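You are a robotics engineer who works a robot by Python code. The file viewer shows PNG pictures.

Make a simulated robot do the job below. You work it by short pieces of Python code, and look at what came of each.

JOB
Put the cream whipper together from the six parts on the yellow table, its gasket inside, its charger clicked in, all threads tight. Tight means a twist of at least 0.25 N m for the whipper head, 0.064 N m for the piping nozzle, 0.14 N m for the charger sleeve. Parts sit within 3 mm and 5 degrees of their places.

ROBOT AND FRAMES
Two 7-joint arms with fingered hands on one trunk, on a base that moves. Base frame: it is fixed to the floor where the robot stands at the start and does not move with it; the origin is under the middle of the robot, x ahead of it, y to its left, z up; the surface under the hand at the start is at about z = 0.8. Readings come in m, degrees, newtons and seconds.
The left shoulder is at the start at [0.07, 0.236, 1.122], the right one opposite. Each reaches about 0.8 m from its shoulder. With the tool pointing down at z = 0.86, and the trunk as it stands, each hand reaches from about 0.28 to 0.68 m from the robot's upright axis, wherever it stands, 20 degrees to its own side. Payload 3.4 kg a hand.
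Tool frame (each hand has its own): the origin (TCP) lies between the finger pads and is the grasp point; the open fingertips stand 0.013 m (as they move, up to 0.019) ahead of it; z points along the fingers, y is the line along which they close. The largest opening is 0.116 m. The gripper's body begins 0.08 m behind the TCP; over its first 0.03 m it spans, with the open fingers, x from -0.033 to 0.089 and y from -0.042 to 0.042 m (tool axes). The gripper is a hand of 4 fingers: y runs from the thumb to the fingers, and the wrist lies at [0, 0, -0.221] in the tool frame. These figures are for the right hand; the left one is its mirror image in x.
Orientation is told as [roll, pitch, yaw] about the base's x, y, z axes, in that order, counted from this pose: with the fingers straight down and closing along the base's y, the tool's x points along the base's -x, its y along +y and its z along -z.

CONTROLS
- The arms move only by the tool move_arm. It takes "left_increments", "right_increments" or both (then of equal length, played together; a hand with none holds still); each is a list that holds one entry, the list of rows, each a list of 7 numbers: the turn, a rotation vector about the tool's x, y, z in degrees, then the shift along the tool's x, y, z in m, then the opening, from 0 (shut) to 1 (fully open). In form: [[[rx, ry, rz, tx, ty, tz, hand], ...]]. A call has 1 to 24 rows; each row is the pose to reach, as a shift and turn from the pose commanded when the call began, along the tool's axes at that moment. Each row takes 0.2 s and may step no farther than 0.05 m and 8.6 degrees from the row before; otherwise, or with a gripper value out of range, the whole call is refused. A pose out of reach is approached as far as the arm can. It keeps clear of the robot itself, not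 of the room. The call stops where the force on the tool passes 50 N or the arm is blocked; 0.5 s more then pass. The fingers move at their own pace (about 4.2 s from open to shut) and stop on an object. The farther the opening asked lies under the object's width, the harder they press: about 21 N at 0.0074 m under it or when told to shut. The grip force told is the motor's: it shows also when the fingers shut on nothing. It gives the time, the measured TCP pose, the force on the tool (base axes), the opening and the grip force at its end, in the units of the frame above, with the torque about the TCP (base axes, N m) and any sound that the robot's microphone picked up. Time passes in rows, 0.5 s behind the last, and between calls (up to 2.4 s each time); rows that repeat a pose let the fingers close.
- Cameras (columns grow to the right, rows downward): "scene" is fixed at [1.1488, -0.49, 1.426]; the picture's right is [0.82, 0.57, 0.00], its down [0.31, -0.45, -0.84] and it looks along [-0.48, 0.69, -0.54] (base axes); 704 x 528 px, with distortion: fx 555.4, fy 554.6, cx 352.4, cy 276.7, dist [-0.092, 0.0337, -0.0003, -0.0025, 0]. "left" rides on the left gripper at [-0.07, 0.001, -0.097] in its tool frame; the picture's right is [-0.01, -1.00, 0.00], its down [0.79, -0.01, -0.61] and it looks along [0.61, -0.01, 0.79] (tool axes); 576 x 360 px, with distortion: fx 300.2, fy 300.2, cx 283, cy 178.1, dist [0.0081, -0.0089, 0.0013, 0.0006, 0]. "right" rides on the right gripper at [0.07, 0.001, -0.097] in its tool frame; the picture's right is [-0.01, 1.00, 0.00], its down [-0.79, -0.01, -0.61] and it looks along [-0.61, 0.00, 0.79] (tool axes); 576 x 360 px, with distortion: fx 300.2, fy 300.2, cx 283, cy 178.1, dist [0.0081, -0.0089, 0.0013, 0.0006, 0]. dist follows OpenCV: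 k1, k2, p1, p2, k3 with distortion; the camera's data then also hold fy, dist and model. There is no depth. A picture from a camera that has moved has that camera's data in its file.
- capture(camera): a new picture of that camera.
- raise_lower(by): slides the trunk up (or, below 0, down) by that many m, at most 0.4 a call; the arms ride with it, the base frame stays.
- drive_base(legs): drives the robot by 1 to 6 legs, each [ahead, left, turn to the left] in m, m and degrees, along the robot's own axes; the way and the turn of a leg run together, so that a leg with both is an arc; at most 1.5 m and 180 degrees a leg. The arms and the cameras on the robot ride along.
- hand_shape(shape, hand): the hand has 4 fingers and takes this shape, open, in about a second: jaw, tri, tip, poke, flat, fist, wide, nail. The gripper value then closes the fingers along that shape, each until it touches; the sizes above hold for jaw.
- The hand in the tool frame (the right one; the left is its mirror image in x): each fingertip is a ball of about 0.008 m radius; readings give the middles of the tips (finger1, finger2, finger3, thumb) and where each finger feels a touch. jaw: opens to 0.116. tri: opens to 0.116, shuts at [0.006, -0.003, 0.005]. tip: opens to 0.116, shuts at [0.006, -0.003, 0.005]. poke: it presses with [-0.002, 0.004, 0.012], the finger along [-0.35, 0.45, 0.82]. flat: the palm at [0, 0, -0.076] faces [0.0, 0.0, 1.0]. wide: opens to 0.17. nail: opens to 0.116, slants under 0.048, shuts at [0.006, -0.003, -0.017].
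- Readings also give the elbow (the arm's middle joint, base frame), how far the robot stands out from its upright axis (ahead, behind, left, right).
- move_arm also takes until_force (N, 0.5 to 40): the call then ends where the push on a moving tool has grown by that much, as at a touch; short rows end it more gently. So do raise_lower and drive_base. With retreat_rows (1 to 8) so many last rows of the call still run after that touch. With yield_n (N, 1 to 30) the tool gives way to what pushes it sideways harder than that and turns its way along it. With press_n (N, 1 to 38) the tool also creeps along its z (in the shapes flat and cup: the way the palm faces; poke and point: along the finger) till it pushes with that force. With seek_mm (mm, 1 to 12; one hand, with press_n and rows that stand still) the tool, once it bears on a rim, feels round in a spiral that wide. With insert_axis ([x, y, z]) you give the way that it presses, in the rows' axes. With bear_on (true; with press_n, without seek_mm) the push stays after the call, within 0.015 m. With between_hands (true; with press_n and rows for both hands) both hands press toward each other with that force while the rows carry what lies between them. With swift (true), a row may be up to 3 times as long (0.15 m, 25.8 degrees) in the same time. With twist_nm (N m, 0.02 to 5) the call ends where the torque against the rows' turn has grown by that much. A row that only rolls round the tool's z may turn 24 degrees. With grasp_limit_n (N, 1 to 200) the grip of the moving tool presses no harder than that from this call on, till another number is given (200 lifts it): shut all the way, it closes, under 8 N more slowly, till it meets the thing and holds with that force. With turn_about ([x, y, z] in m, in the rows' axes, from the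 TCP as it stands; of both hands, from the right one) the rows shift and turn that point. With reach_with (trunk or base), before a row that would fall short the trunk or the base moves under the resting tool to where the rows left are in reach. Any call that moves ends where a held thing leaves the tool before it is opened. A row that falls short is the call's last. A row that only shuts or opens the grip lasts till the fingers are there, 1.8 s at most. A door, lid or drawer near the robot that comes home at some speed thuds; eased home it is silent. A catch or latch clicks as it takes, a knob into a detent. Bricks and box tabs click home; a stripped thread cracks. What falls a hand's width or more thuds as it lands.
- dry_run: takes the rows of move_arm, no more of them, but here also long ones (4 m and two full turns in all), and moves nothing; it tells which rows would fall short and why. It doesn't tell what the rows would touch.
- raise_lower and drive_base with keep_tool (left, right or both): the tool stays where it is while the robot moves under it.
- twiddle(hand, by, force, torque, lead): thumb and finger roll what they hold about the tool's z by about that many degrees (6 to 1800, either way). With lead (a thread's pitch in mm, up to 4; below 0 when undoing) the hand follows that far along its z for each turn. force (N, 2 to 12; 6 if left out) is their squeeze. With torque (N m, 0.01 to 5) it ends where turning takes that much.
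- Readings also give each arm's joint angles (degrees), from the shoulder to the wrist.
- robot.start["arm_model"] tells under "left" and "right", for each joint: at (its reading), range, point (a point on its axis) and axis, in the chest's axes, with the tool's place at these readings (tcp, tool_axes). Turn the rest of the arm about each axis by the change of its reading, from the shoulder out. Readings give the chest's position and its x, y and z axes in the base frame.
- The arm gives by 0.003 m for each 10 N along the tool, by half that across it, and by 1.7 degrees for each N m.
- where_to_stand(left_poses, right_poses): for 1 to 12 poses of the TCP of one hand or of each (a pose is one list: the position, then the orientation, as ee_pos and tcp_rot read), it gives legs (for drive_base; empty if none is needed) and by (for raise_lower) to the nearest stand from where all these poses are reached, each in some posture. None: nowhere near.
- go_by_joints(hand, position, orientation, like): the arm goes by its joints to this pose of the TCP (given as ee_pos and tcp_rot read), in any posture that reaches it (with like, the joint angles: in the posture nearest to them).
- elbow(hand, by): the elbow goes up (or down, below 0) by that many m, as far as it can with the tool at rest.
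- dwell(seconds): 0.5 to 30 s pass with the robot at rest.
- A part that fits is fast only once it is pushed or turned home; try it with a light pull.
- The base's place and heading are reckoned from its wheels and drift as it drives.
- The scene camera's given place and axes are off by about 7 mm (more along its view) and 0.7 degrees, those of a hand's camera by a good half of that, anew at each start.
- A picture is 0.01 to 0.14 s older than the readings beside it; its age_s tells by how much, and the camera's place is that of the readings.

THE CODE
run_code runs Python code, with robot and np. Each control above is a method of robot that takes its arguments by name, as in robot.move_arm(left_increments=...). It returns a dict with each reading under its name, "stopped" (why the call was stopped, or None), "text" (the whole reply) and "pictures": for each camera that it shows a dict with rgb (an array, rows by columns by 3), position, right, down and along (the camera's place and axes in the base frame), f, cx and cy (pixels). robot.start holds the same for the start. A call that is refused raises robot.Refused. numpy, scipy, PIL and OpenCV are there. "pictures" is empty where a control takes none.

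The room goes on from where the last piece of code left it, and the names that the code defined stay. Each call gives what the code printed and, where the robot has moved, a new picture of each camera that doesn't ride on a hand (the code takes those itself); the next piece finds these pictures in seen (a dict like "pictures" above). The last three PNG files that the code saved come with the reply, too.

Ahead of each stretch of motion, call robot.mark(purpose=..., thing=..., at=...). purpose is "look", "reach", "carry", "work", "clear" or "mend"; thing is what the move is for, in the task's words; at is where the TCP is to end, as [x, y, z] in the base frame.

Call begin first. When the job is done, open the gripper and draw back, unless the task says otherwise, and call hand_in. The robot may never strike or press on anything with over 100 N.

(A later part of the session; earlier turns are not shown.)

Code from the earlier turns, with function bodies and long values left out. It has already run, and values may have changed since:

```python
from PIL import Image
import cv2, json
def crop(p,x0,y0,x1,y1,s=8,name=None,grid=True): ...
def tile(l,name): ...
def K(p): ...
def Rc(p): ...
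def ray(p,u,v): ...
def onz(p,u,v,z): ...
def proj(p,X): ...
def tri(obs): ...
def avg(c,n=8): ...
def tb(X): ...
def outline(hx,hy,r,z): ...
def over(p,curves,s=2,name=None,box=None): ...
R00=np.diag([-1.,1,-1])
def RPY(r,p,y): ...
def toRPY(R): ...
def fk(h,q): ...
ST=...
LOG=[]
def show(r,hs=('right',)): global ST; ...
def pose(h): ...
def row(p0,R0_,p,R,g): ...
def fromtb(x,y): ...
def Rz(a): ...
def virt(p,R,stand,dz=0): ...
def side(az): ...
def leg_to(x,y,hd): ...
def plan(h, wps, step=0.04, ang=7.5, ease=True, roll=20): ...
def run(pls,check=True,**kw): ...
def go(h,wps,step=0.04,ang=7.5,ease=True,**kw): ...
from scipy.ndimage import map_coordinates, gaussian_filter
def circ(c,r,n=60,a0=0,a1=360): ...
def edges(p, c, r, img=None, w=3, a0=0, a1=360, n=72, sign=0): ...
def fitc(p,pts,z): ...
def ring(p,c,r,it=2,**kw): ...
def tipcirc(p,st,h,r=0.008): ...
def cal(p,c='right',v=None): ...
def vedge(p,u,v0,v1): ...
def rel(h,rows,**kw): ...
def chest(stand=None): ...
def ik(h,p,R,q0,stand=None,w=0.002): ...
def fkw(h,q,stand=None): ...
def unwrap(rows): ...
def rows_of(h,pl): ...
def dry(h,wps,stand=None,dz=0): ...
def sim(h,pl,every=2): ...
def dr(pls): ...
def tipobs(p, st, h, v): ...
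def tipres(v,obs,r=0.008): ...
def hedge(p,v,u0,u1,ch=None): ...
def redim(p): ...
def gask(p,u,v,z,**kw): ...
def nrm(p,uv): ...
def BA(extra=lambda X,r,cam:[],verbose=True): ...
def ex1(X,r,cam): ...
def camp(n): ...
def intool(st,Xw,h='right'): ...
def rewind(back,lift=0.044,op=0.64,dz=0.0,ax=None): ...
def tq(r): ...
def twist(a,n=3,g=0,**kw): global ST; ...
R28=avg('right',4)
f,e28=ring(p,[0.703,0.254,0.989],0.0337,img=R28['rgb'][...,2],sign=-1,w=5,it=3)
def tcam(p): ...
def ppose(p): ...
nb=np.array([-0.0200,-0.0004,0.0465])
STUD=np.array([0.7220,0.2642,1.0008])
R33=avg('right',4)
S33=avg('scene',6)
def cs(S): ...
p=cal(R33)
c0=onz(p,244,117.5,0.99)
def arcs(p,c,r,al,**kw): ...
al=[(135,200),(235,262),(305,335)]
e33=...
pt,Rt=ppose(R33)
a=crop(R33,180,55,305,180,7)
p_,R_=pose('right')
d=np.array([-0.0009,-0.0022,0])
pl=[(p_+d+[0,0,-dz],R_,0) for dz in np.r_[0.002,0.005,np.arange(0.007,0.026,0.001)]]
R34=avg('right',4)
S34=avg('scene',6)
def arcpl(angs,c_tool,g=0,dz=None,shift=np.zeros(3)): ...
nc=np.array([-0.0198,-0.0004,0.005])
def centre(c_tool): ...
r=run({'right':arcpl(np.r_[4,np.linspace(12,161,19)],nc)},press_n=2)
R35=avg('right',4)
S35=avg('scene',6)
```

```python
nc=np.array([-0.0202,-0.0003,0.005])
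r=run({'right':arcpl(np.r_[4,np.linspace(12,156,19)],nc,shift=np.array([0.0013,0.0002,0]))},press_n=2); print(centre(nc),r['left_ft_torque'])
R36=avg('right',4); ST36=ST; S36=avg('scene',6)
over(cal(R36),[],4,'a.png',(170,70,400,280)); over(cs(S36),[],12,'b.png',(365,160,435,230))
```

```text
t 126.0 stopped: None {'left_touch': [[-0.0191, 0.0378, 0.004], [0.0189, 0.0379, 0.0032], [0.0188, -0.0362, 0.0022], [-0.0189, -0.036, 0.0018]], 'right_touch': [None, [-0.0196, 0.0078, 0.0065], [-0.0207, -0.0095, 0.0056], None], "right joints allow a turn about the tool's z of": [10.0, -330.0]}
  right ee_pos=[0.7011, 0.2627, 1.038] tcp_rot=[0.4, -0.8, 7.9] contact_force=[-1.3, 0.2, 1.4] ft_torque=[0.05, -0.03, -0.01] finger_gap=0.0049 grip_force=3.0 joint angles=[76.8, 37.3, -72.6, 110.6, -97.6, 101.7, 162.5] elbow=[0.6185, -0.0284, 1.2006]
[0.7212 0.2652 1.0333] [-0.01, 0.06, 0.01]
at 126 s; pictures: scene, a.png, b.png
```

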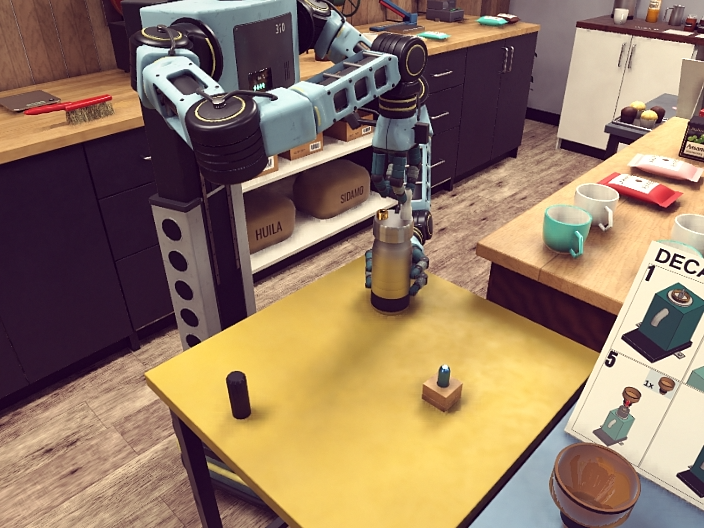

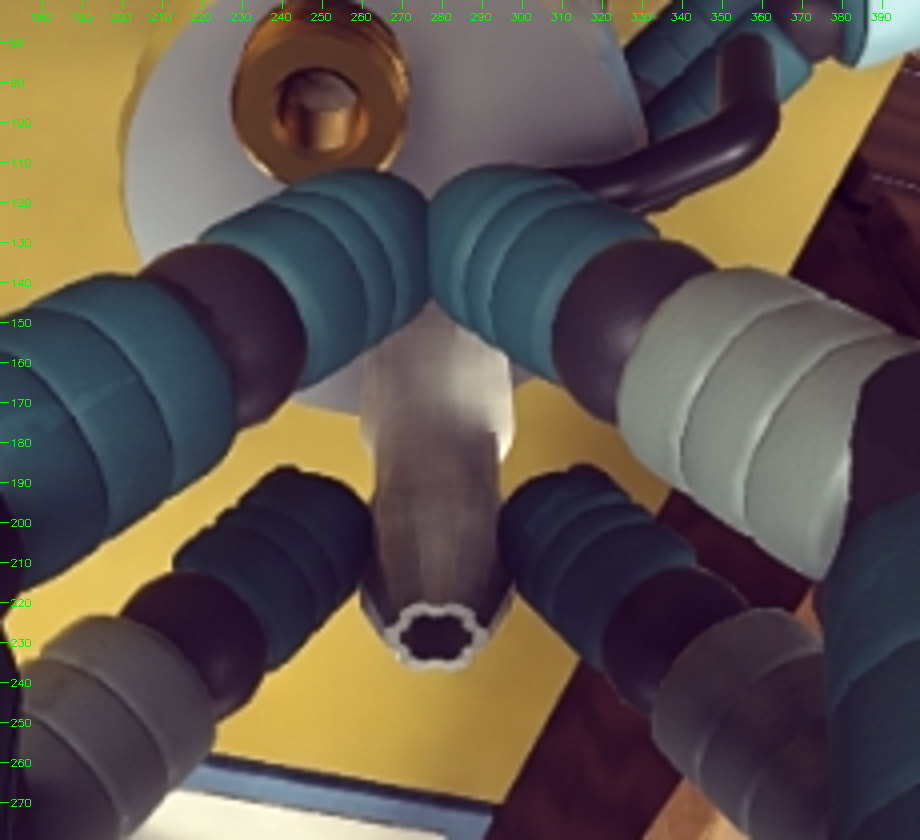

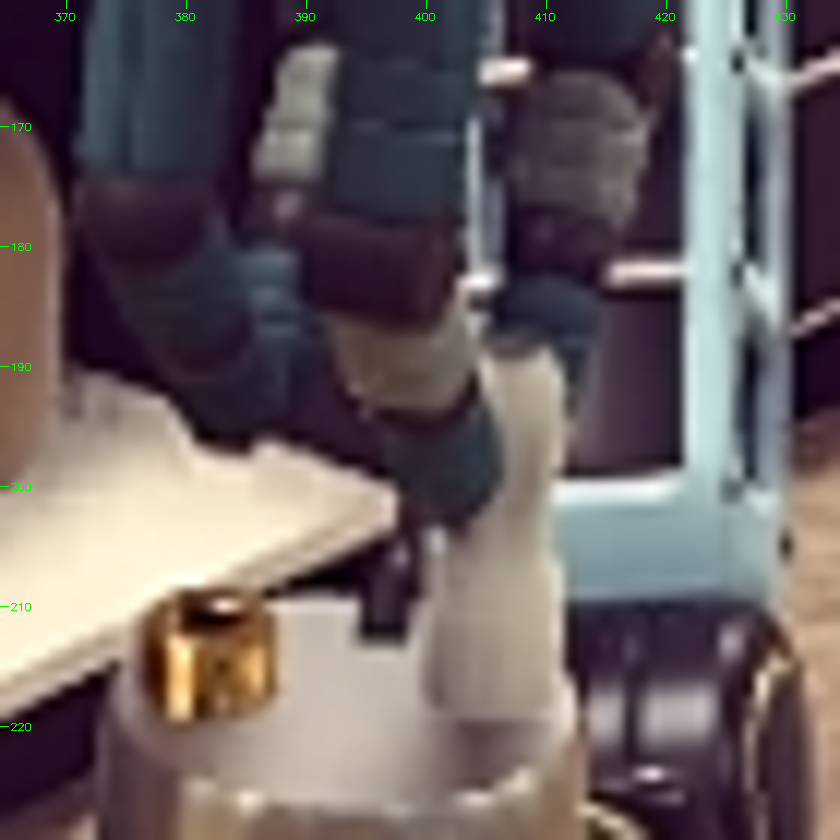

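```python
def rewind2(back,c_from,c_to,op,dz=0,shift=np.zeros(3)):
    # open, bring the tool's axis over the part, roll back, bring the pinch to the part again
    p_,R_=pose('right'); c=p_+R_@c_from+shift; y0=toRPY(R_)[2]; z=np.array([0,0,0.005]); c=c+[0,0,dz]
    pl=[(p_,R_,op)]
    for a,s_ in ((4,0.5),(12,0.0)): R=RPY(0,0,y0+a); pl.append((c-R@(z+(c_from-z)*s_),R,op))
    n=int(np.ceil((back-24)/22))
    for a in np.linspace(12,back-12,n+1)[1:]: R=RPY(0,0,y0+a); pl.append((c-R@z,R,op))
    for a,s_ in ((back-4,0.5),(back,1.0)): R=RPY(0,0,y0+a); pl.append((c-R@(z+(c_to-z)*s_),R,op))
    try: return run({'right':pl})
    except robot.Refused as e:
        print('refused',e); return run({'right':pl},swift=True)
pc=np.array([0.0186,-0.0003,0.005])
r=rewind2(316,nc,pc,0.24,shift=np.array([-0.0008,0,0])); print(centre(pc),r['right_fingertips'])
R37=avg('right',4); ST37=ST; S37=avg('scene',6); q=tcam(R37); zt=ppose(R37)[0][2]; print(ppose(R37)[0])
def nozm(c,zb): return [circ([c[0],c[1],zb+h_],r_) for h_,r_ in ((0,0.0090),(0.016,0.0095),(0.043,0.009),(0.0562,0.0052))]
over(q,nozm(R00@pc,0.991-zt),5,'a.png',(190,50,370,230)); over(cs(S37),[],12,'b.png',(365,160,435,230))
```

```text
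t 131.0 stopped: None {'left_touch': [[-0.0193, 0.0387, 0.0047], [0.0188, 0.0377, 0.0039], [0.0192, -0.0358, 0.0016], [-0.0192, -0.0366, 0.0019]], "right joints allow a turn about the tool's z of": [330.0, -10.0]}
  right ee_pos=[0.7358, 0.2525, 1.0372] tcp_rot=[0.1, 0.1, -36.1] contact_force=[-0.2, 0.1, -0.2] ft_torque=[0.0, -0.01, 0.03] finger_gap=0.0294 grip_force=0.0 joint angles=[83.1, 37.8, -79.2, 102.8, -94.0, 97.4, -160.0] elbow=[0.6241, -0.0293, 1.2202]
[0.7206 0.2632 1.0322] [[0.0187, 0.0225, 0.0049], [-0.0185, 0.0223, 0.0041], [-0.0192, -0.0218, 0.0061], [0.0183, -0.0214, 0.004]]
[0.7353 0.2528 1.0361]
at 131 s; pictures: scene, a.png, b.png
```

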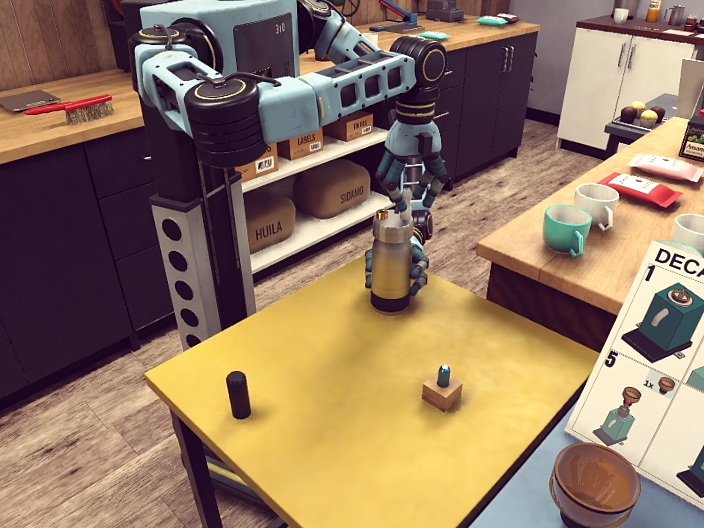

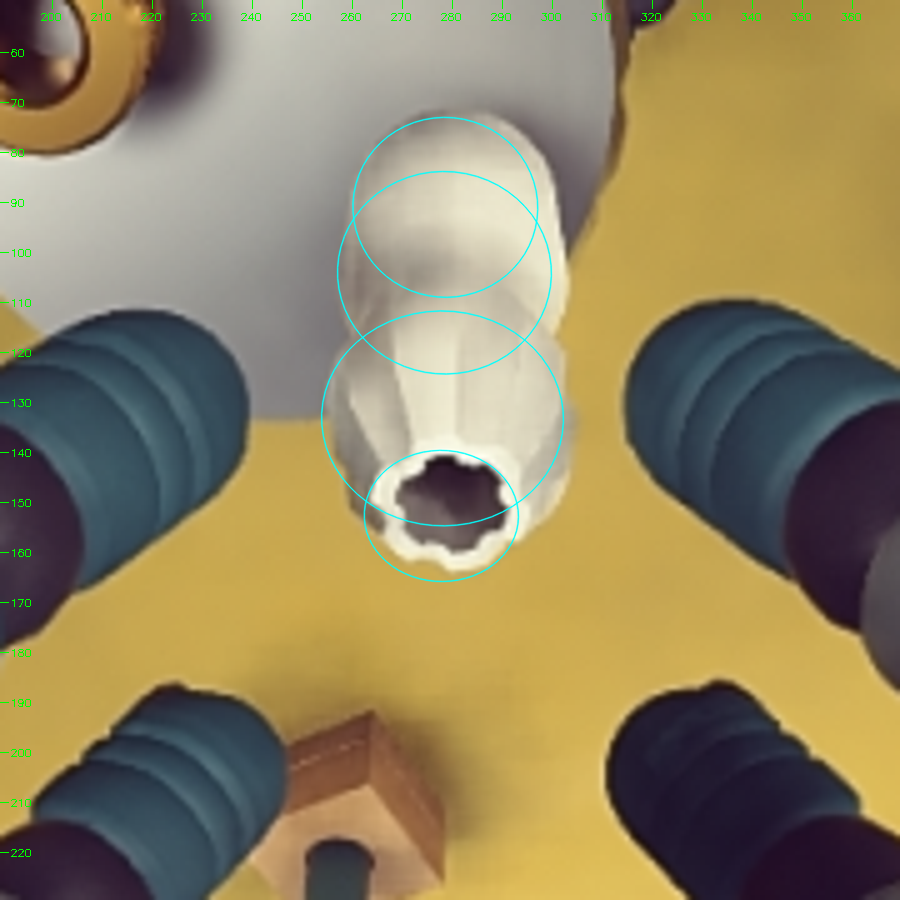

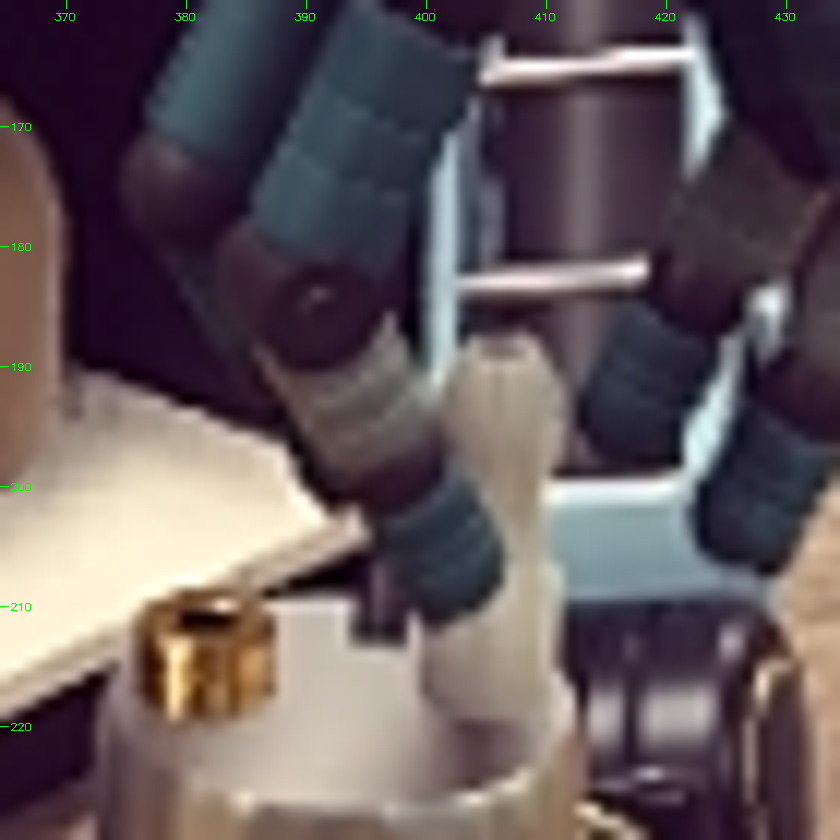

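```python
r=rel('right',[[0,0,0,0.0005,0.0012,0,0.2]]+[[0,0,0,0.0005,0.0012,0,0.0]]*2,grasp_limit_n=7); print(r['right_fingertips'])
R38=avg('right',4); ST38=ST; q=tcam(R38); zt=ppose(R38)[0][2]
over(q,nozm(R00@pc,0.991-zt),5,'a.png',(190,50,370,230))
```

```text
t 132.9 stopped: None {'left_mean force': [0.73, 0.15, -0.18], 'left_touch': [[-0.0193, 0.038, 0.0036], [0.0191, 0.0376, 0.0039], [0.0193, -0.036, 0.0034], [-0.0192, -0.036, 0.0024]], 'right_mean force': [-0.38, -0.83, -0.6], 'right_touch': [[0.0188, 0.0088, 0.0058], None, None, [0.0179, -0.0095, 0.0058]], "right joints allow a turn about the tool's z of": [330.0, -10.0]}
  right ee_pos=[0.735, 0.2547, 1.0375] tcp_rot=[0.2, -0.1, -36.2] contact_force=[-0.9, -0.7, 0.2] ft_torque=[0.02, 0.01, 0.01] finger_gap=0.008 grip_force=7.1 joint angles=[83.2, 37.5, -79.2, 102.6, -94.0, 97.5, -159.8] elbow=[0.6193, -0.026, 1.2216]
[[0.0192, 0.0139, 0.0047], [-0.0189, 0.0066, 0.0042], [-0.0184, -0.0051, 0.0038], [0.0181, -0.0142, 0.0043]]
at 133 s; pictures: scene, a.png
```

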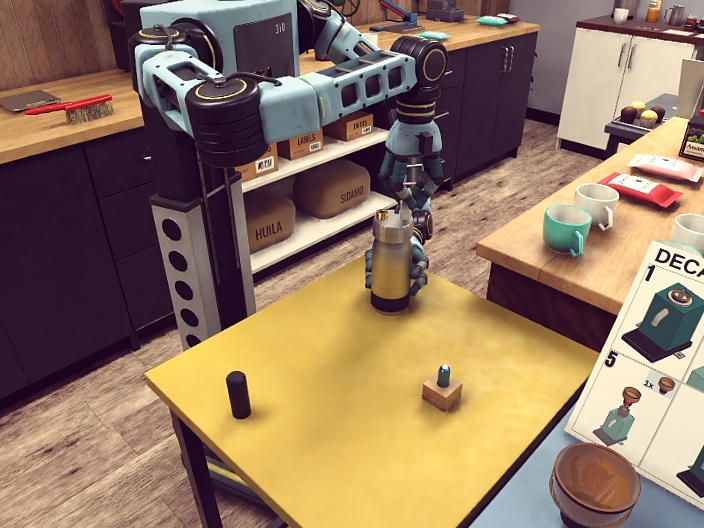

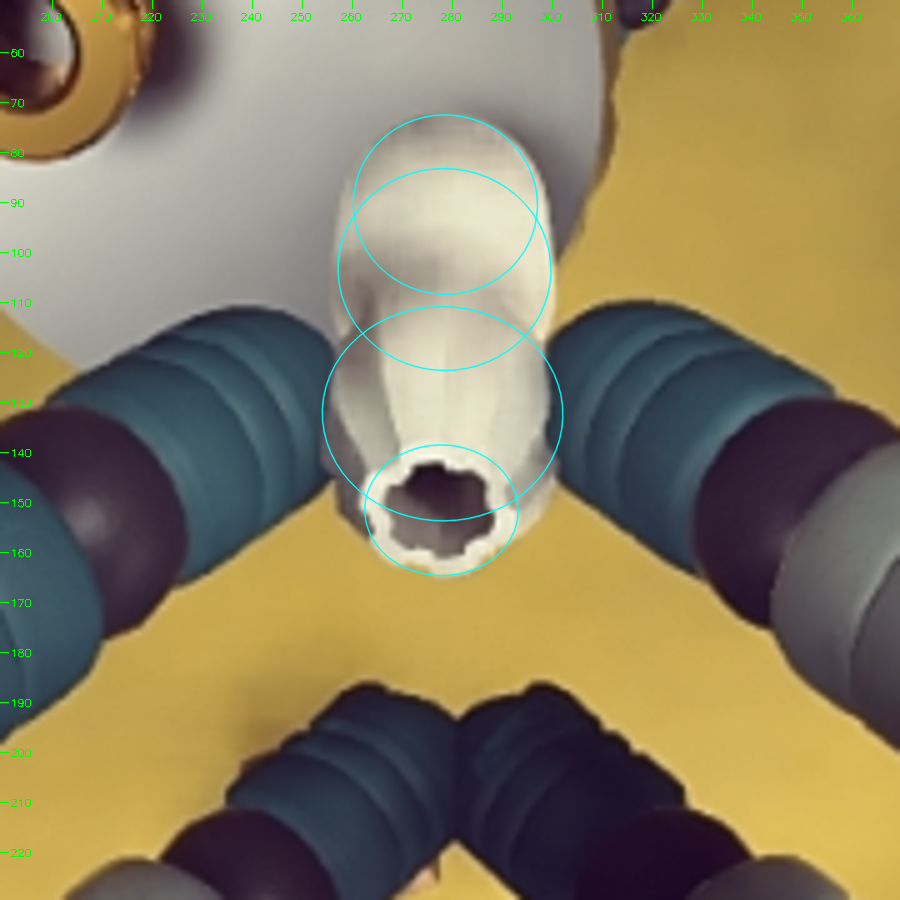

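```python
pc=np.array([0.0184,-0.0003,0.005])
def tqa(r,c_tool):
    c=np.array(r['right_ee_pos'])+RPY(*r['right_tcp_rot'])@c_tool
    a=r['right_ft_torque'][2]+np.cross(np.array(r['right_ee_pos'])-c,r['right_contact_force'])[2]
    b=r['left_ft_torque'][2]+np.cross(np.array(r['left_ee_pos'])-c,r['left_contact_force'])[2]
    return round(a,3),round(-b,3)
def stroke(total,c_tool,pitch,tw,n=20,shift=np.zeros(3),**kw):
    angs=np.r_[total/(n-0.5)*0.5,np.linspace(total/(n-0.5)*1.5,total,n-1)]
    r=run({'right':arcpl(angs,c_tool,dz=-angs/360*pitch,shift=shift)},twist_nm=tw,**kw); print('centre',centre(c_tool),'torque about the axis',tqa(r,c_tool)); return r
r=stroke(160,pc,0.0015,0.10,shift=np.array([-0.0002,-0.0003,-0.0002]))
R39=avg('right',3); ims=[crop(R39,220,55,340,200,5)]
if not r['stopped']:
    F=(np.array(r['right_contact_force'])-r['left_contact_force'])/2
    r=stroke(157,pc,0.0013,0.10,shift=np.r_[F[:2]*0.0004,0])
R40=avg('right',4); S40=avg('scene',6); tile(ims+[crop(R40,220,55,340,200,5)],'a.png'); over(cs(S40),[],12,'b.png',(365,160,435,230))
```

```text
t 137.4 stopped: None {'left_touch': [[-0.0186, 0.038, 0.0044], [0.0183, 0.0383, 0.0033], [0.0194, -0.0363, 0.002], [-0.0194, -0.0366, 0.0022]], 'right_touch': [[0.0193, 0.0089, 0.0064], None, None, [0.0184, -0.0073, 0.006]], "right joints allow a turn about the tool's z of": [170.0, -170.0]}
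  right ee_pos=[0.7052, 0.2703, 1.0377] tcp_rot=[0.1, -0.2, 163.6] contact_force=[1.7, -0.4, 1.7] ft_torque=[0.02, -0.02, 0.02] finger_gap=0.0078 grip_force=6.5 joint angles=[81.4, 35.9, -77.9, 107.9, -94.5, 98.8, 6.9] elbow=[0.6234, -0.0201, 1.2142]
centre [0.7229 0.2654 1.0326] torque about the axis (np.float64(0.019), np.float64(-0.0))
t 142.0 stopped: None {'left_touch': [[-0.019, 0.0381, 0.0034], [0.019, 0.0376, 0.0037], [0.0191, -0.0367, 0.0018], [-0.0192, -0.0361, 0.0017]], 'right_touch': [[0.0187, 0.0086, 0.0065], None, None, [0.0182, -0.0088, 0.006]], "right joints allow a turn about the tool's z of": [20.0, -320.0]}
  right ee_pos=[0.7405, 0.2671, 1.0353] tcp_rot=[0.1, 0.1, 6.7] contact_force=[-1.6, -1.2, 2.8] ft_torque=[-0.01, 0.03, 0.04] finger_gap=0.0078 grip_force=7.1 joint angles=[77.5, 33.4, -72.7, 99.8, -98.8, 101.7, 156.7] elbow=[0.6244, -0.0107, 1.2002]
centre [0.7223 0.2647 1.0303] torque about the axis (np.float64(0.022), np.float64(0.013))
at 142 s; pictures: scene, a.png, b.png
```

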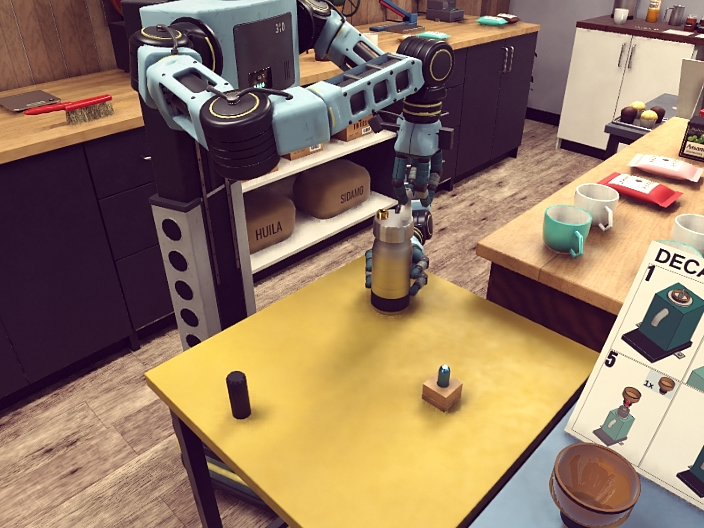

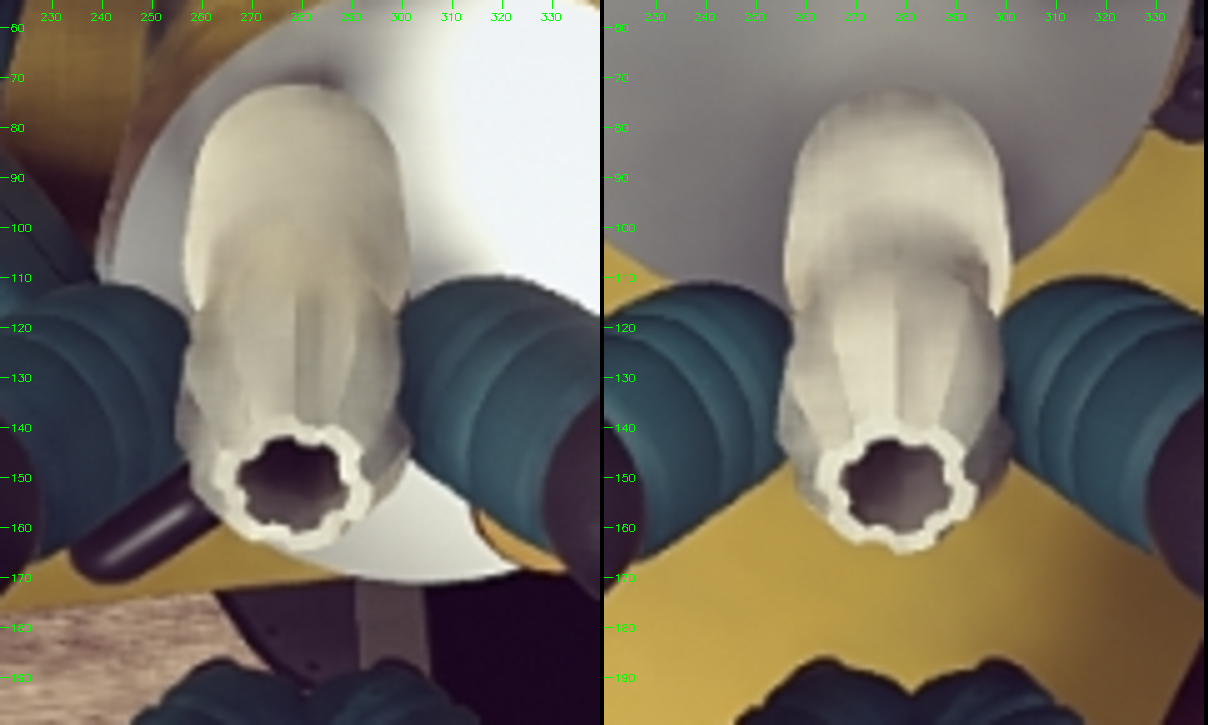

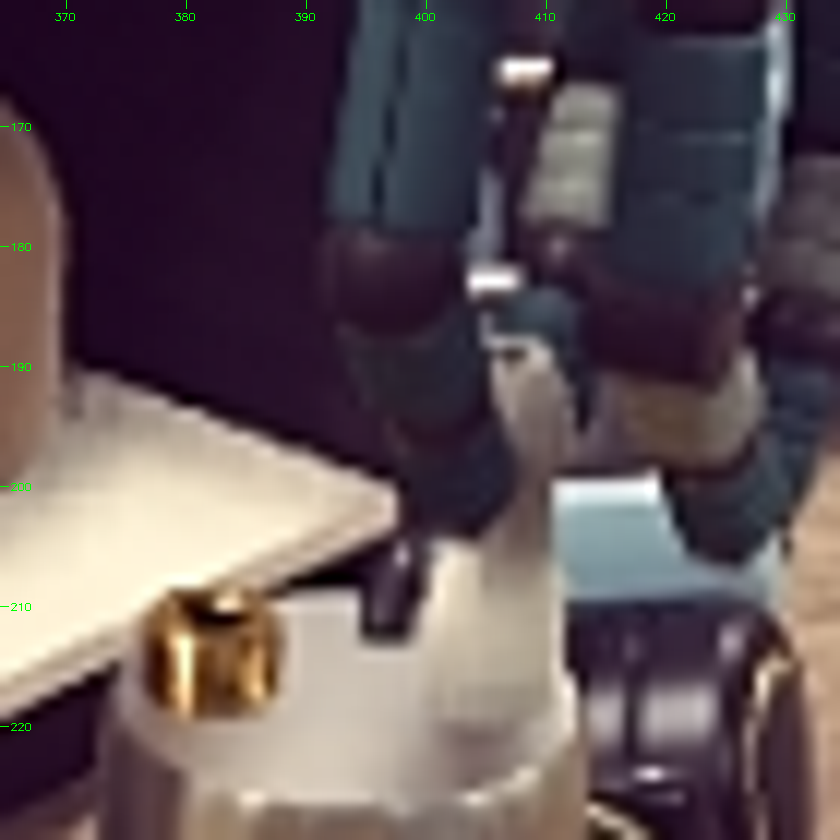

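```python
def star(p):
    a=p['rgb'][125:180,250:306].astype(float).mean(2); m=(a<150).astype(np.uint8); n,lab,st,ce=cv2.connectedComponentsWithStats(m)
    c=[(ce[i]+[250,125],st[i,4],lab==i) for i in range(1,n) if 180<st[i,4]<450 and st[i,2]<28 and st[i,3]<26]
    c=min(c,key=lambda x:np.linalg.norm(x[0]-[278,151])); u,v=c[0]
    t=np.linspace(0,2*np.pi,120,endpoint=False); I=p['rgb'].astype(float).mean(2); s=map_coordinates(I,[v+9*np.sin(t),u+10.7*np.cos(t)],order=1)
    return c[0],np.degrees(np.angle(np.sum(-s*np.exp(6j*t))))/6
for n in (37,38,39,40): print(n,star(globals()[f'R{n}']))
ref=star(R38)[0]
def regrip(back,dz=0.0,shift=np.zeros(3),lim=7):
    r=rewind2(back,pc,pc,0.24,dz=dz,shift=shift); p=avg('right',2); s=star(p); d=s[0]-ref; dx,dy=-d[1]*0.00039,d[0]*0.00034; print('star',s,dx,dy)
    assert abs(dx)<0.004 and abs(dy)<0.004
    r=rel('right',[[0,0,0,dx,dy,0,0.2]]+[[0,0,0,dx,dy,0,0.0]]*2,grasp_limit_n=lim); print(star(avg('right',2))); return r
r=regrip(316,dz=0.001,shift=np.array([-0.001,-0.0003,0]))
F=(np.array(r['right_mean force'])-r['left_mean force'])/2
r=stroke(160,pc,0.0012,0.09,shift=np.r_[F[:2]*0.0004,-0.0002])
R41=avg('right',3); ims=[crop(R41,220,55,340,200,5)]; print(star(R41))
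S41=avg('scene',6); tile(ims,'a.png'); over(cs(S41),[],12,'b.png',(365,160,435,230))
```

```text
37 (array([279.8994, 150.224 ]), np.float64(17.704258281675163))
38 (array([277.4267, 151.4072]), np.float64(17.15656372930518))
39 (array([277.9905, 151.3354]), np.float64(14.973021573499679))
40 (array([277.9621, 151.5836]), np.float64(15.131768484318627))
t 146.9 stopped: None {'left_touch': [[-0.0189, 0.038, 0.0043], [0.0191, 0.0378, 0.0042], [0.0186, -0.0357, 0.0023], [-0.0193, -0.0355, 0.0019]], "right joints allow a turn about the tool's z of": [330.0, -10.0]}
  right ee_pos=[0.7362, 0.253, 1.0361] tcp_rot=[0.0, -0.3, -37.1] contact_force=[-0.5, 0.3, -0.3] ft_torque=[-0.02, 0.0, -0.01] finger_gap=0.0282 grip_force=0.0 joint angles=[83.1, 37.6, -79.6, 102.9, -94.4, 97.3, -158.8] elbow=[0.6187, -0.0303, 1.2203]
star (array([277.7492, 151.7296]), np.float64(-28.716327929999395)) -0.00012576547231270068 0.00010964169381107241
t 149.3 stopped: None {'left_mean force': [0.03, 0.57, -0.12], 'left_touch': [[-0.0188, 0.0382, 0.0039], [0.0198, 0.0379, 0.0036], [0.0188, -0.0357, 0.0029], [-0.0185, -0.0359, 0.0026]], 'right_mean force': [-0.61, -0.48, -0.05], 'right_touch': [[0.0177, 0.0089, 0.0063], None, None, [0.0179, -0.0089, 0.0061]], "right joints allow a turn about the tool's z of": [330.0, -10.0]}
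  right ee_pos=[0.7362, 0.2544, 1.0353] tcp_rot=[0.0, -0.4, -37.1] contact_force=[0.0, -0.9, -0.2] ft_torque=[-0.01, 0.0, 0.0] finger_gap=0.0089 grip_force=6.8 joint angles=[83.2, 37.4, -79.6, 102.7, -94.5, 97.4, -158.7] elbow=[0.6213, -0.0287, 1.2242]
(array([276.9091, 151.2078]), np.float64(-29.222476820034817))
t 153.9 stopped: None {'left_touch': [[-0.0191, 0.0379, 0.0035], [0.0189, 0.0383, 0.0036], [0.0189, -0.036, 0.0014], [-0.0195, -0.0359, 0.0017]], 'right_touch': [[0.0179, 0.0095, 0.0059], None, None, [0.0182, -0.0092, 0.0061]], "right joints allow a turn about the tool's z of": [160.0, -170.0]}
  right ee_pos=[0.7036, 0.2696, 1.0352] tcp_rot=[-0.1, -0.7, 162.9] contact_force=[0.7, -0.3, 0.7] ft_torque=[0.06, 0.0, 0.01] finger_gap=0.0087 grip_force=7.2 joint angles=[82.1, 36.4, -78.4, 107.7, -93.5, 98.3, 7.2] elbow=[0.626, -0.0195, 1.2178]
centre [0.7212 0.2645 1.03  ] torque about the axis (np.float64(0.012), np.float64(0.006))
(array([277.5145, 150.7621]), np.float64(-29.02358311690202))
at 154 s; pictures: scene, a.png, b.png
```

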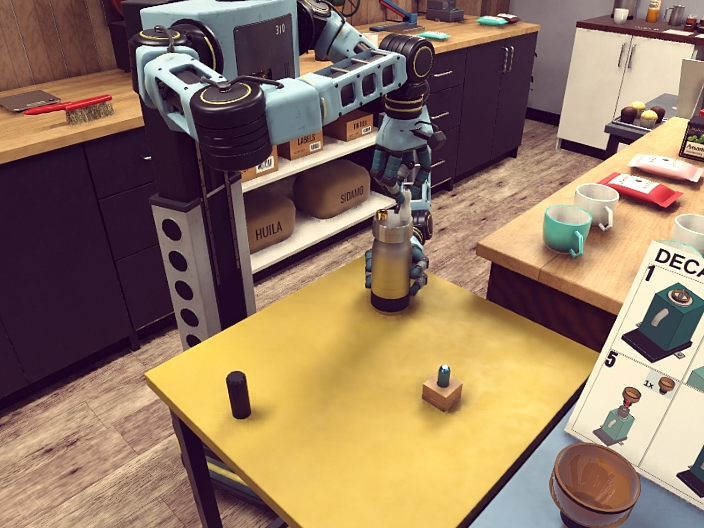

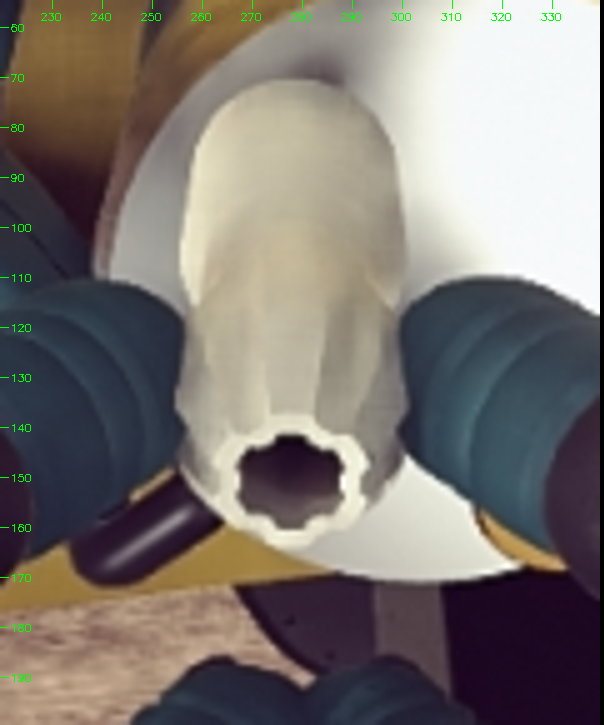

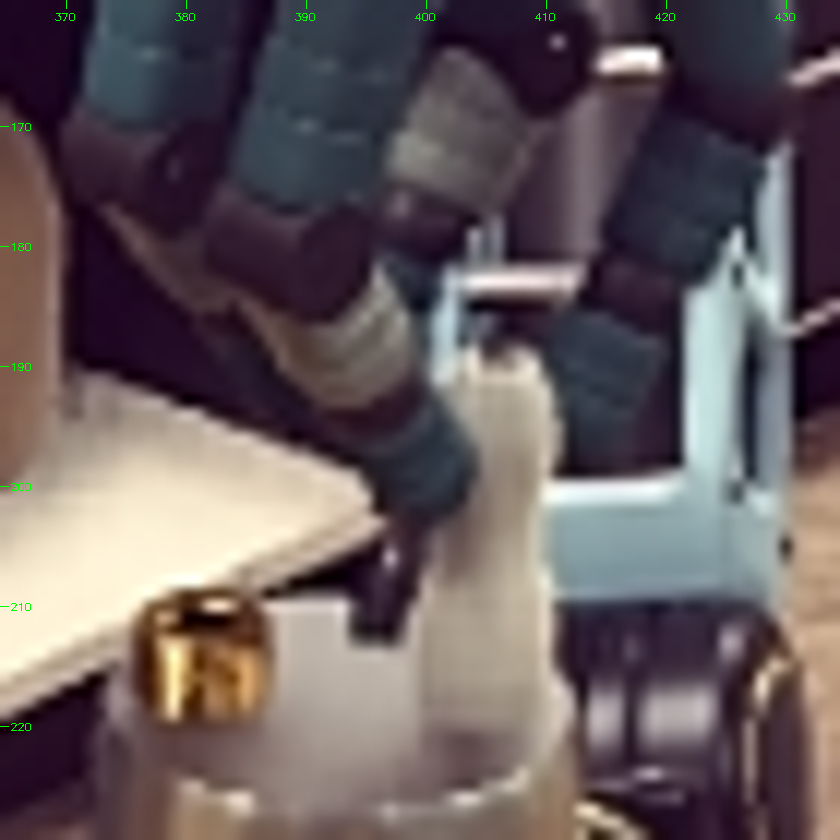

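```python
r=stroke(156,pc,0.0012,0.075,n=24,shift=np.array([0.0001,0,0]))
R42=avg('right',3); ims=[crop(R42,220,55,340,200,5)]; print(star(R42))
S42=avg('scene',6); tile(ims,'a.png'); over(cs(S42),[],12,'b.png',(365,160,435,230))
```

```text
t 159.4 stopped: None {'left_touch': [[-0.0194, 0.0375, 0.004], [0.0185, 0.0384, 0.0041], [0.0186, -0.036, 0.0024], [-0.0191, -0.0364, 0.0017]], 'right_touch': [[0.0193, 0.0081, 0.0044], None, None, [0.0177, -0.0086, 0.0069]], "right joints allow a turn about the tool's z of": [20.0, -330.0]}
  right ee_pos=[0.7393, 0.2681, 1.0357] tcp_rot=[0.0, -0.6, 6.8] contact_force=[0.2, -0.6, 0.6] ft_torque=[-0.01, 0.0, 0.01] finger_gap=0.0088 grip_force=3.6 joint angles=[78.8, 33.9, -73.8, 100.6, -98.1, 101.0, 157.3] elbow=[0.6261, -0.0101, 1.2042]
centre [0.7211 0.2656 1.0305] torque about the axis (np.float64(-0.001), np.float64(0.008))
(array([275.9243, 148.5   ]), np.float64(17.99541022746478))
at 159 s; pictures: scene, a.png, b.png
```

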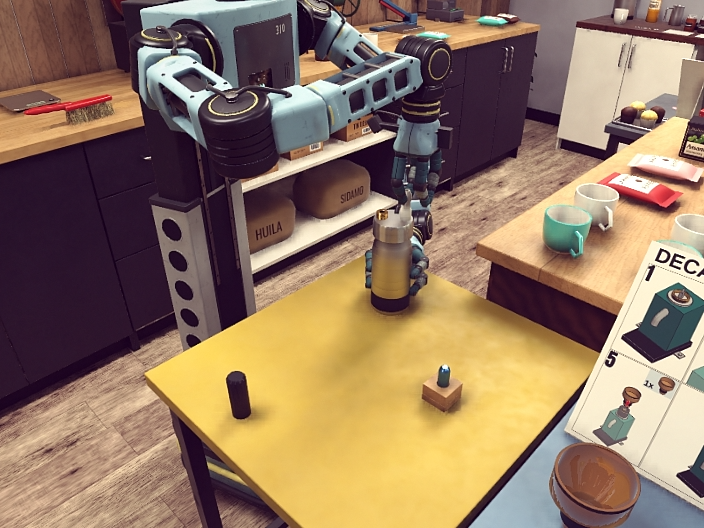

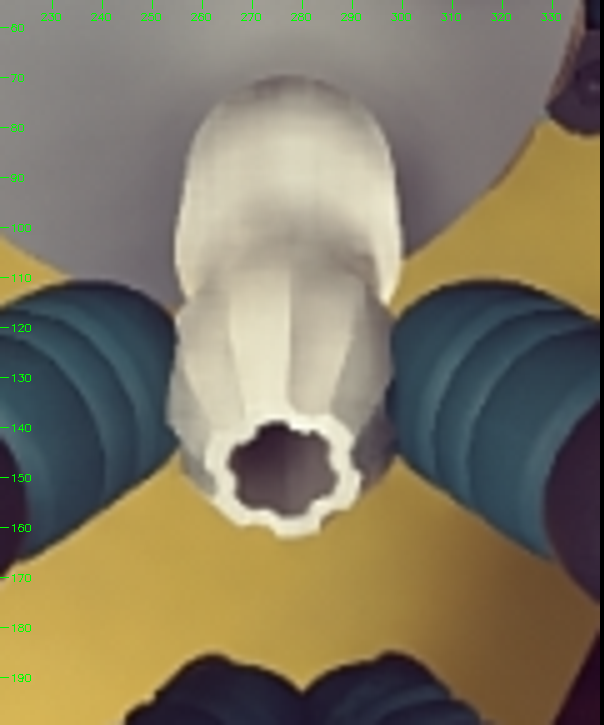

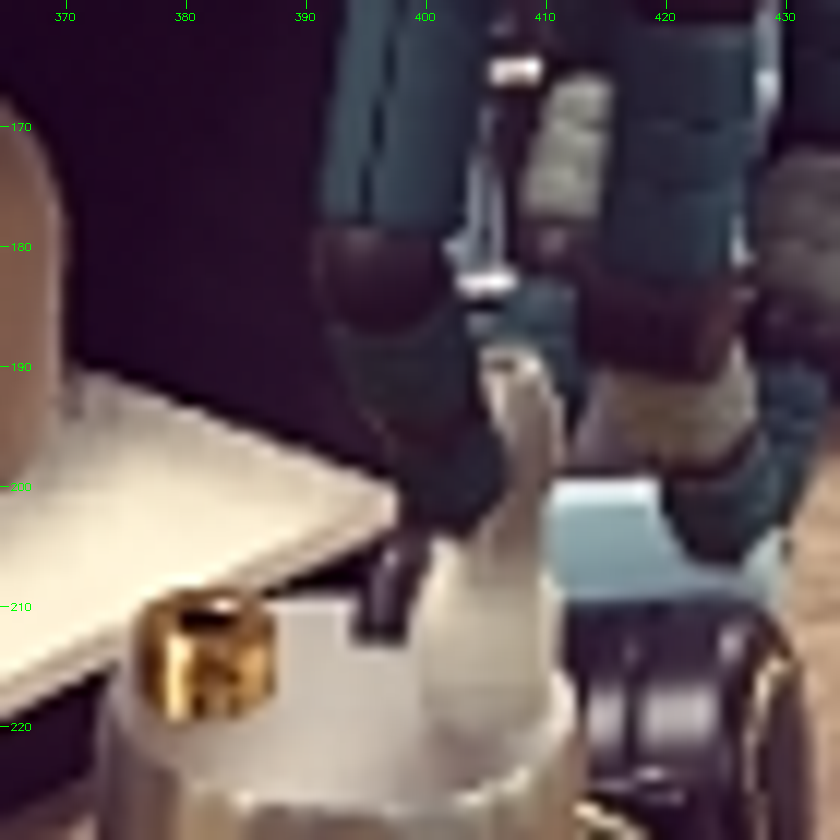

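```python
def meas(c_tool,n=3):
    global ST
    v=[tqa(ST,c_tool)]
    for i in range(n-1): ST=robot.dwell(seconds=0.5); v.append(tqa(ST,c_tool))
    v=np.array(v); print('  torque',v.T.tolist(),'mean',v.mean().round(3)); return v.mean()
def step(a,c_tool,n=3,shift=np.zeros(3),**kw):
    global ST
    r=robot.move_arm(right_increments=[rows_of('right',arcpl(np.linspace(a/n,a,n),c_tool,shift=shift))],**kw); ST=r; LOG.append(r)
    print('yaw',r['right_tcp_rot'][2],'q7',r['right_joint angles'][6],'F',r['right_contact_force'],'grip',r['right_grip_force'],'touch',r.get('right_touch'),r['stopped'],[l for l in r['text'].split('\n') if not l.startswith(('left','right','t:','trunk','robot','stands','chest'))]); return r
r=step(4,pc,grasp_limit_n=18); t_=meas(pc,2); print(star(avg('right',2)))
```

```text
yaw 3.0 q7 161.1 F [0.5, -2.2, 1.5] grip 14.3 touch [[0.0184, 0.0082, 0.0057], None, None, [0.0185, -0.0091, 0.0049]] None []
  torque [[-0.001, 0.037], [-0.006, -0.027]] mean 0.001
(array([276.0461, 149.0724]), np.float64(17.30282911417518))
at 161 s; pictures: scene
```

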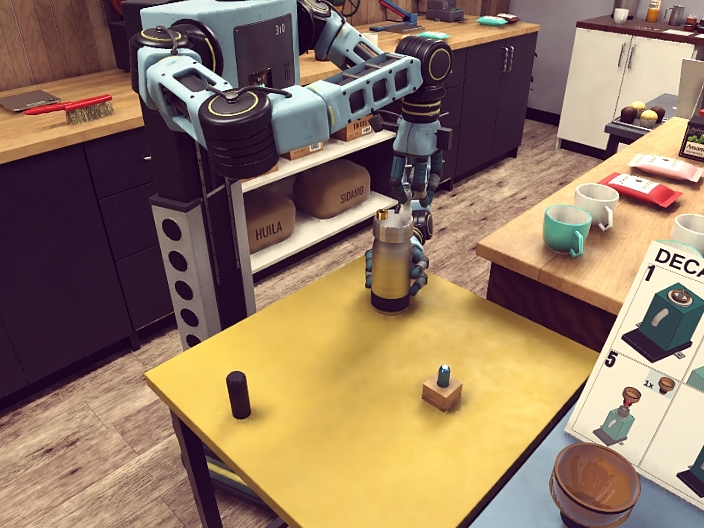

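```python
r=regrip(300,dz=0.0,shift=np.array([0,-0.001,0]),lim=9)
F=(np.array(r['right_mean force'])-r['left_mean force'])/2
r=stroke(130,pc,0.0012,0.07,n=24,shift=np.r_[F[:2]*0.0004,-0.0002])
R43=avg('right',3); ims=[crop(R43,220,55,340,200,5)]; print(star(R43))
S43=avg('scene',6); tile(ims,'a.png'); over(cs(S43),[],12,'b.png',(365,160,435,230))
```

```text
t 165.9 stopped: None {'left_touch': [[-0.0191, 0.0374, 0.0035], [0.0191, 0.0378, 0.0036], [0.0189, -0.0365, 0.0015], [-0.0193, -0.0355, 0.0029]], "right joints allow a turn about the tool's z of": [310.0, -30.0]}
  right ee_pos=[0.7323, 0.247, 1.0345] tcp_rot=[0.3, 0.1, -57.2] contact_force=[-0.2, 0.2, 0.6] ft_torque=[0.03, 0.01, 0.01] finger_gap=0.0282 grip_force=0.1 joint angles=[83.3, 39.6, -79.7, 104.8, -93.8, 96.7, -138.7] elbow=[0.62, -0.0372, 1.2233]
star (array([280.4658, 142.1366]), np.float64(17.126588700497525)) 0.003615502862807771 0.0010333036599429431
t 167.7 stopped: None {'left_mean force': [0.5, 0.23, 0.0], 'left_touch': [[-0.0188, 0.0377, 0.0045], [0.0195, 0.038, 0.0042], [0.0189, -0.0368, 0.0018], [-0.0191, -0.0363, 0.0013]], 'right_mean force': [-0.1, 0.27, -0.1], 'right_touch': [[0.0185, 0.008, 0.0047], None, None, [0.0178, -0.0092, 0.006]], "right joints allow a turn about the tool's z of": [310.0, -30.0]}
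  right ee_pos=[0.7318, 0.2503, 1.0352] tcp_rot=[0.4, 0.1, -57.1] contact_force=[0.5, 0.3, 0.4] ft_torque=[-0.01, 0.02, 0.03] finger_gap=0.0096 grip_force=9.0 joint angles=[83.3, 38.7, -79.8, 104.5, -93.9, 96.7, -138.1] elbow=[0.6175, -0.0354, 1.222]
(array([275.0633, 153.35  ]), np.float64(16.93284903428103))
t 173.0 stopped: None {'left_touch': [[-0.019, 0.037, 0.0037], [0.0196, 0.0377, 0.0041], [0.0187, -0.0365, 0.0021], [-0.0188, -0.0365, 0.0011]], 'right_touch': [[0.0178, 0.0078, 0.0052], None, None, [0.0182, -0.0088, 0.0059]], "right joints allow a turn about the tool's z of": [170.0, -170.0]}
  right ee_pos=[0.7026, 0.2686, 1.0351] tcp_rot=[1.0, 0.3, 172.9] contact_force=[3.8, -1.2, 4.0] ft_torque=[-0.06, -0.07, 0.07] finger_gap=0.0094 grip_force=8.6 joint angles=[81.8, 35.7, -78.5, 108.2, -94.8, 99.4, -1.7] elbow=[0.6238, -0.0209, 1.2168]
centre [0.7209 0.2665 1.0302] torque about the axis (np.float64(0.084), np.float64(0.084))
(array([276.4595, 153.1424]), np.float64(12.33218939623081))
at 173 s; pictures: scene, a.png, b.png
```

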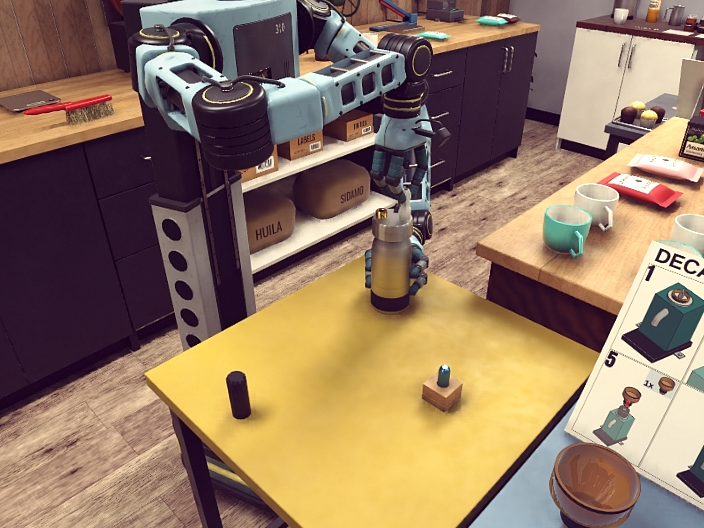

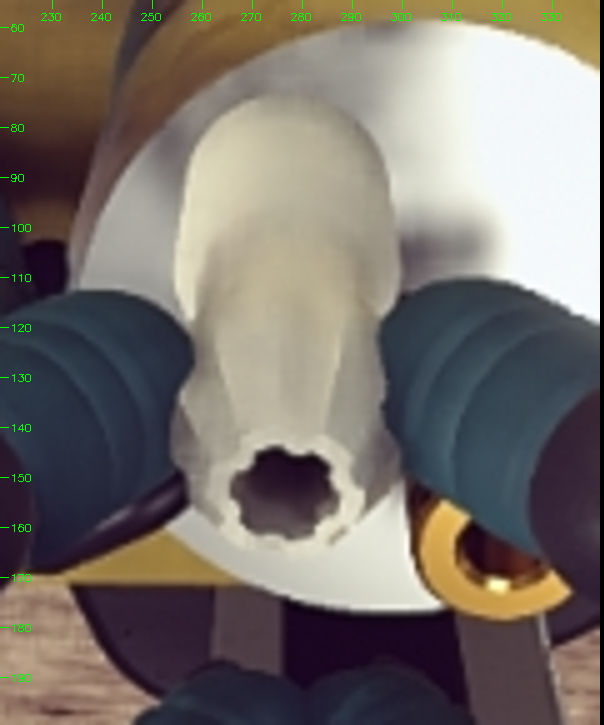

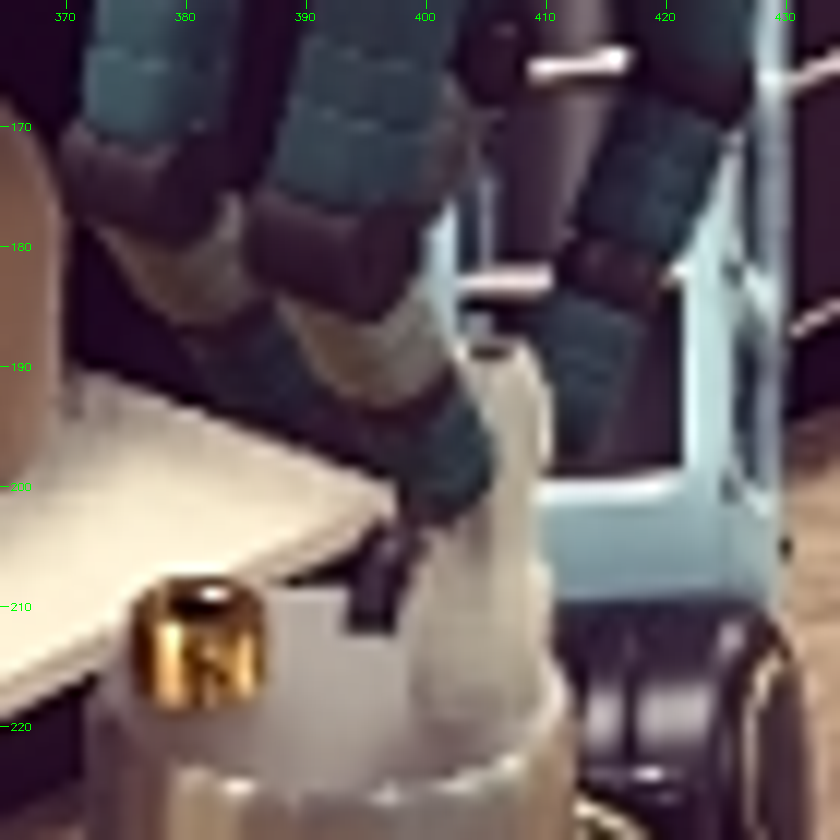

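```python
r=step(3,pc,shift=np.array([0.002,-0.0008,0.0006]),grasp_limit_n=16); t_=meas(pc,3); print(star(avg('right',2)))
```

```text
yaw 170.1 q7 0.5 F [1.1, -1.6, 1.9] grip 15.6 touch [[0.0182, 0.0076, 0.0043], None, None, [0.0192, -0.0084, 0.0051]] None []
  torque [[0.086, 0.055, 0.099], [0.066, 0.035, 0.034]] mean 0.062
(array([276.5526, 152.7171]), np.float64(12.383248798677037))
at 175 s; pictures: scene
```

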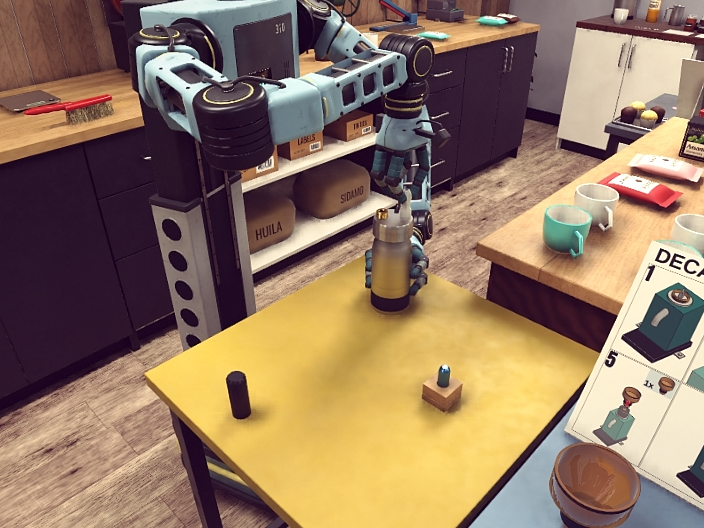

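```python
r=step(6,pc,shift=np.array([0.0004,-0.0006,0])); t_=meas(pc,3); print(star(avg('right',2)))
```

```text
yaw 164.0 q7 6.8 F [1.1, -0.9, 0.8] grip 16.0 touch [[0.0185, 0.0083, 0.0049], None, None, [0.018, -0.0082, 0.0045]] None []
  torque [[0.081, 0.086, 0.071], [0.073, 0.06, 0.105]] mean 0.079
(array([276.6131, 152.7869]), np.float64(11.13520301095037))
at 177 s; pictures: scene
```

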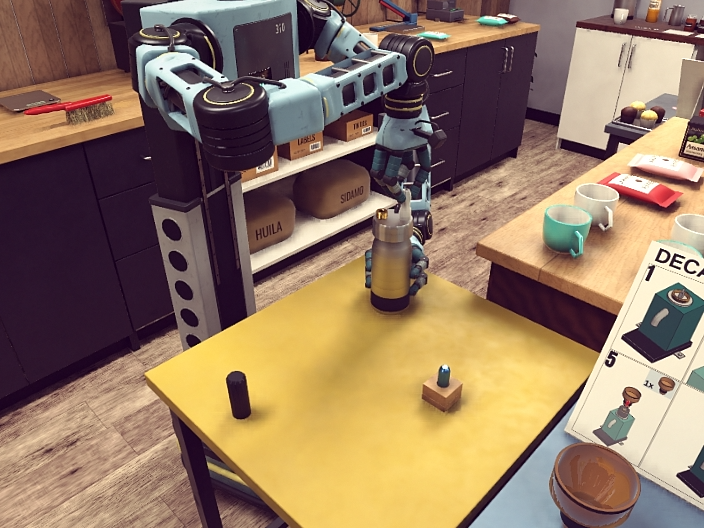

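```python
r=step(10,pc,n=4,shift=np.array([0.0004,-0.0003,0])); t_=meas(pc,3); print(star(avg('right',2)))
```

```text
yaw 153.7 q7 16.6 F [1.5, -1.5, -1.0] grip 9.7 touch [[0.0183, 0.0073, 0.0054], None, None, [0.0157, -0.0089, 0.0047]] None []
  torque [[0.023, 0.029, -0.003], [0.053, 0.049, 0.025]] mean 0.029
(array([275.8618, 155.6645]), np.float64(4.223294008512684))
at 179 s; pictures: scene
```

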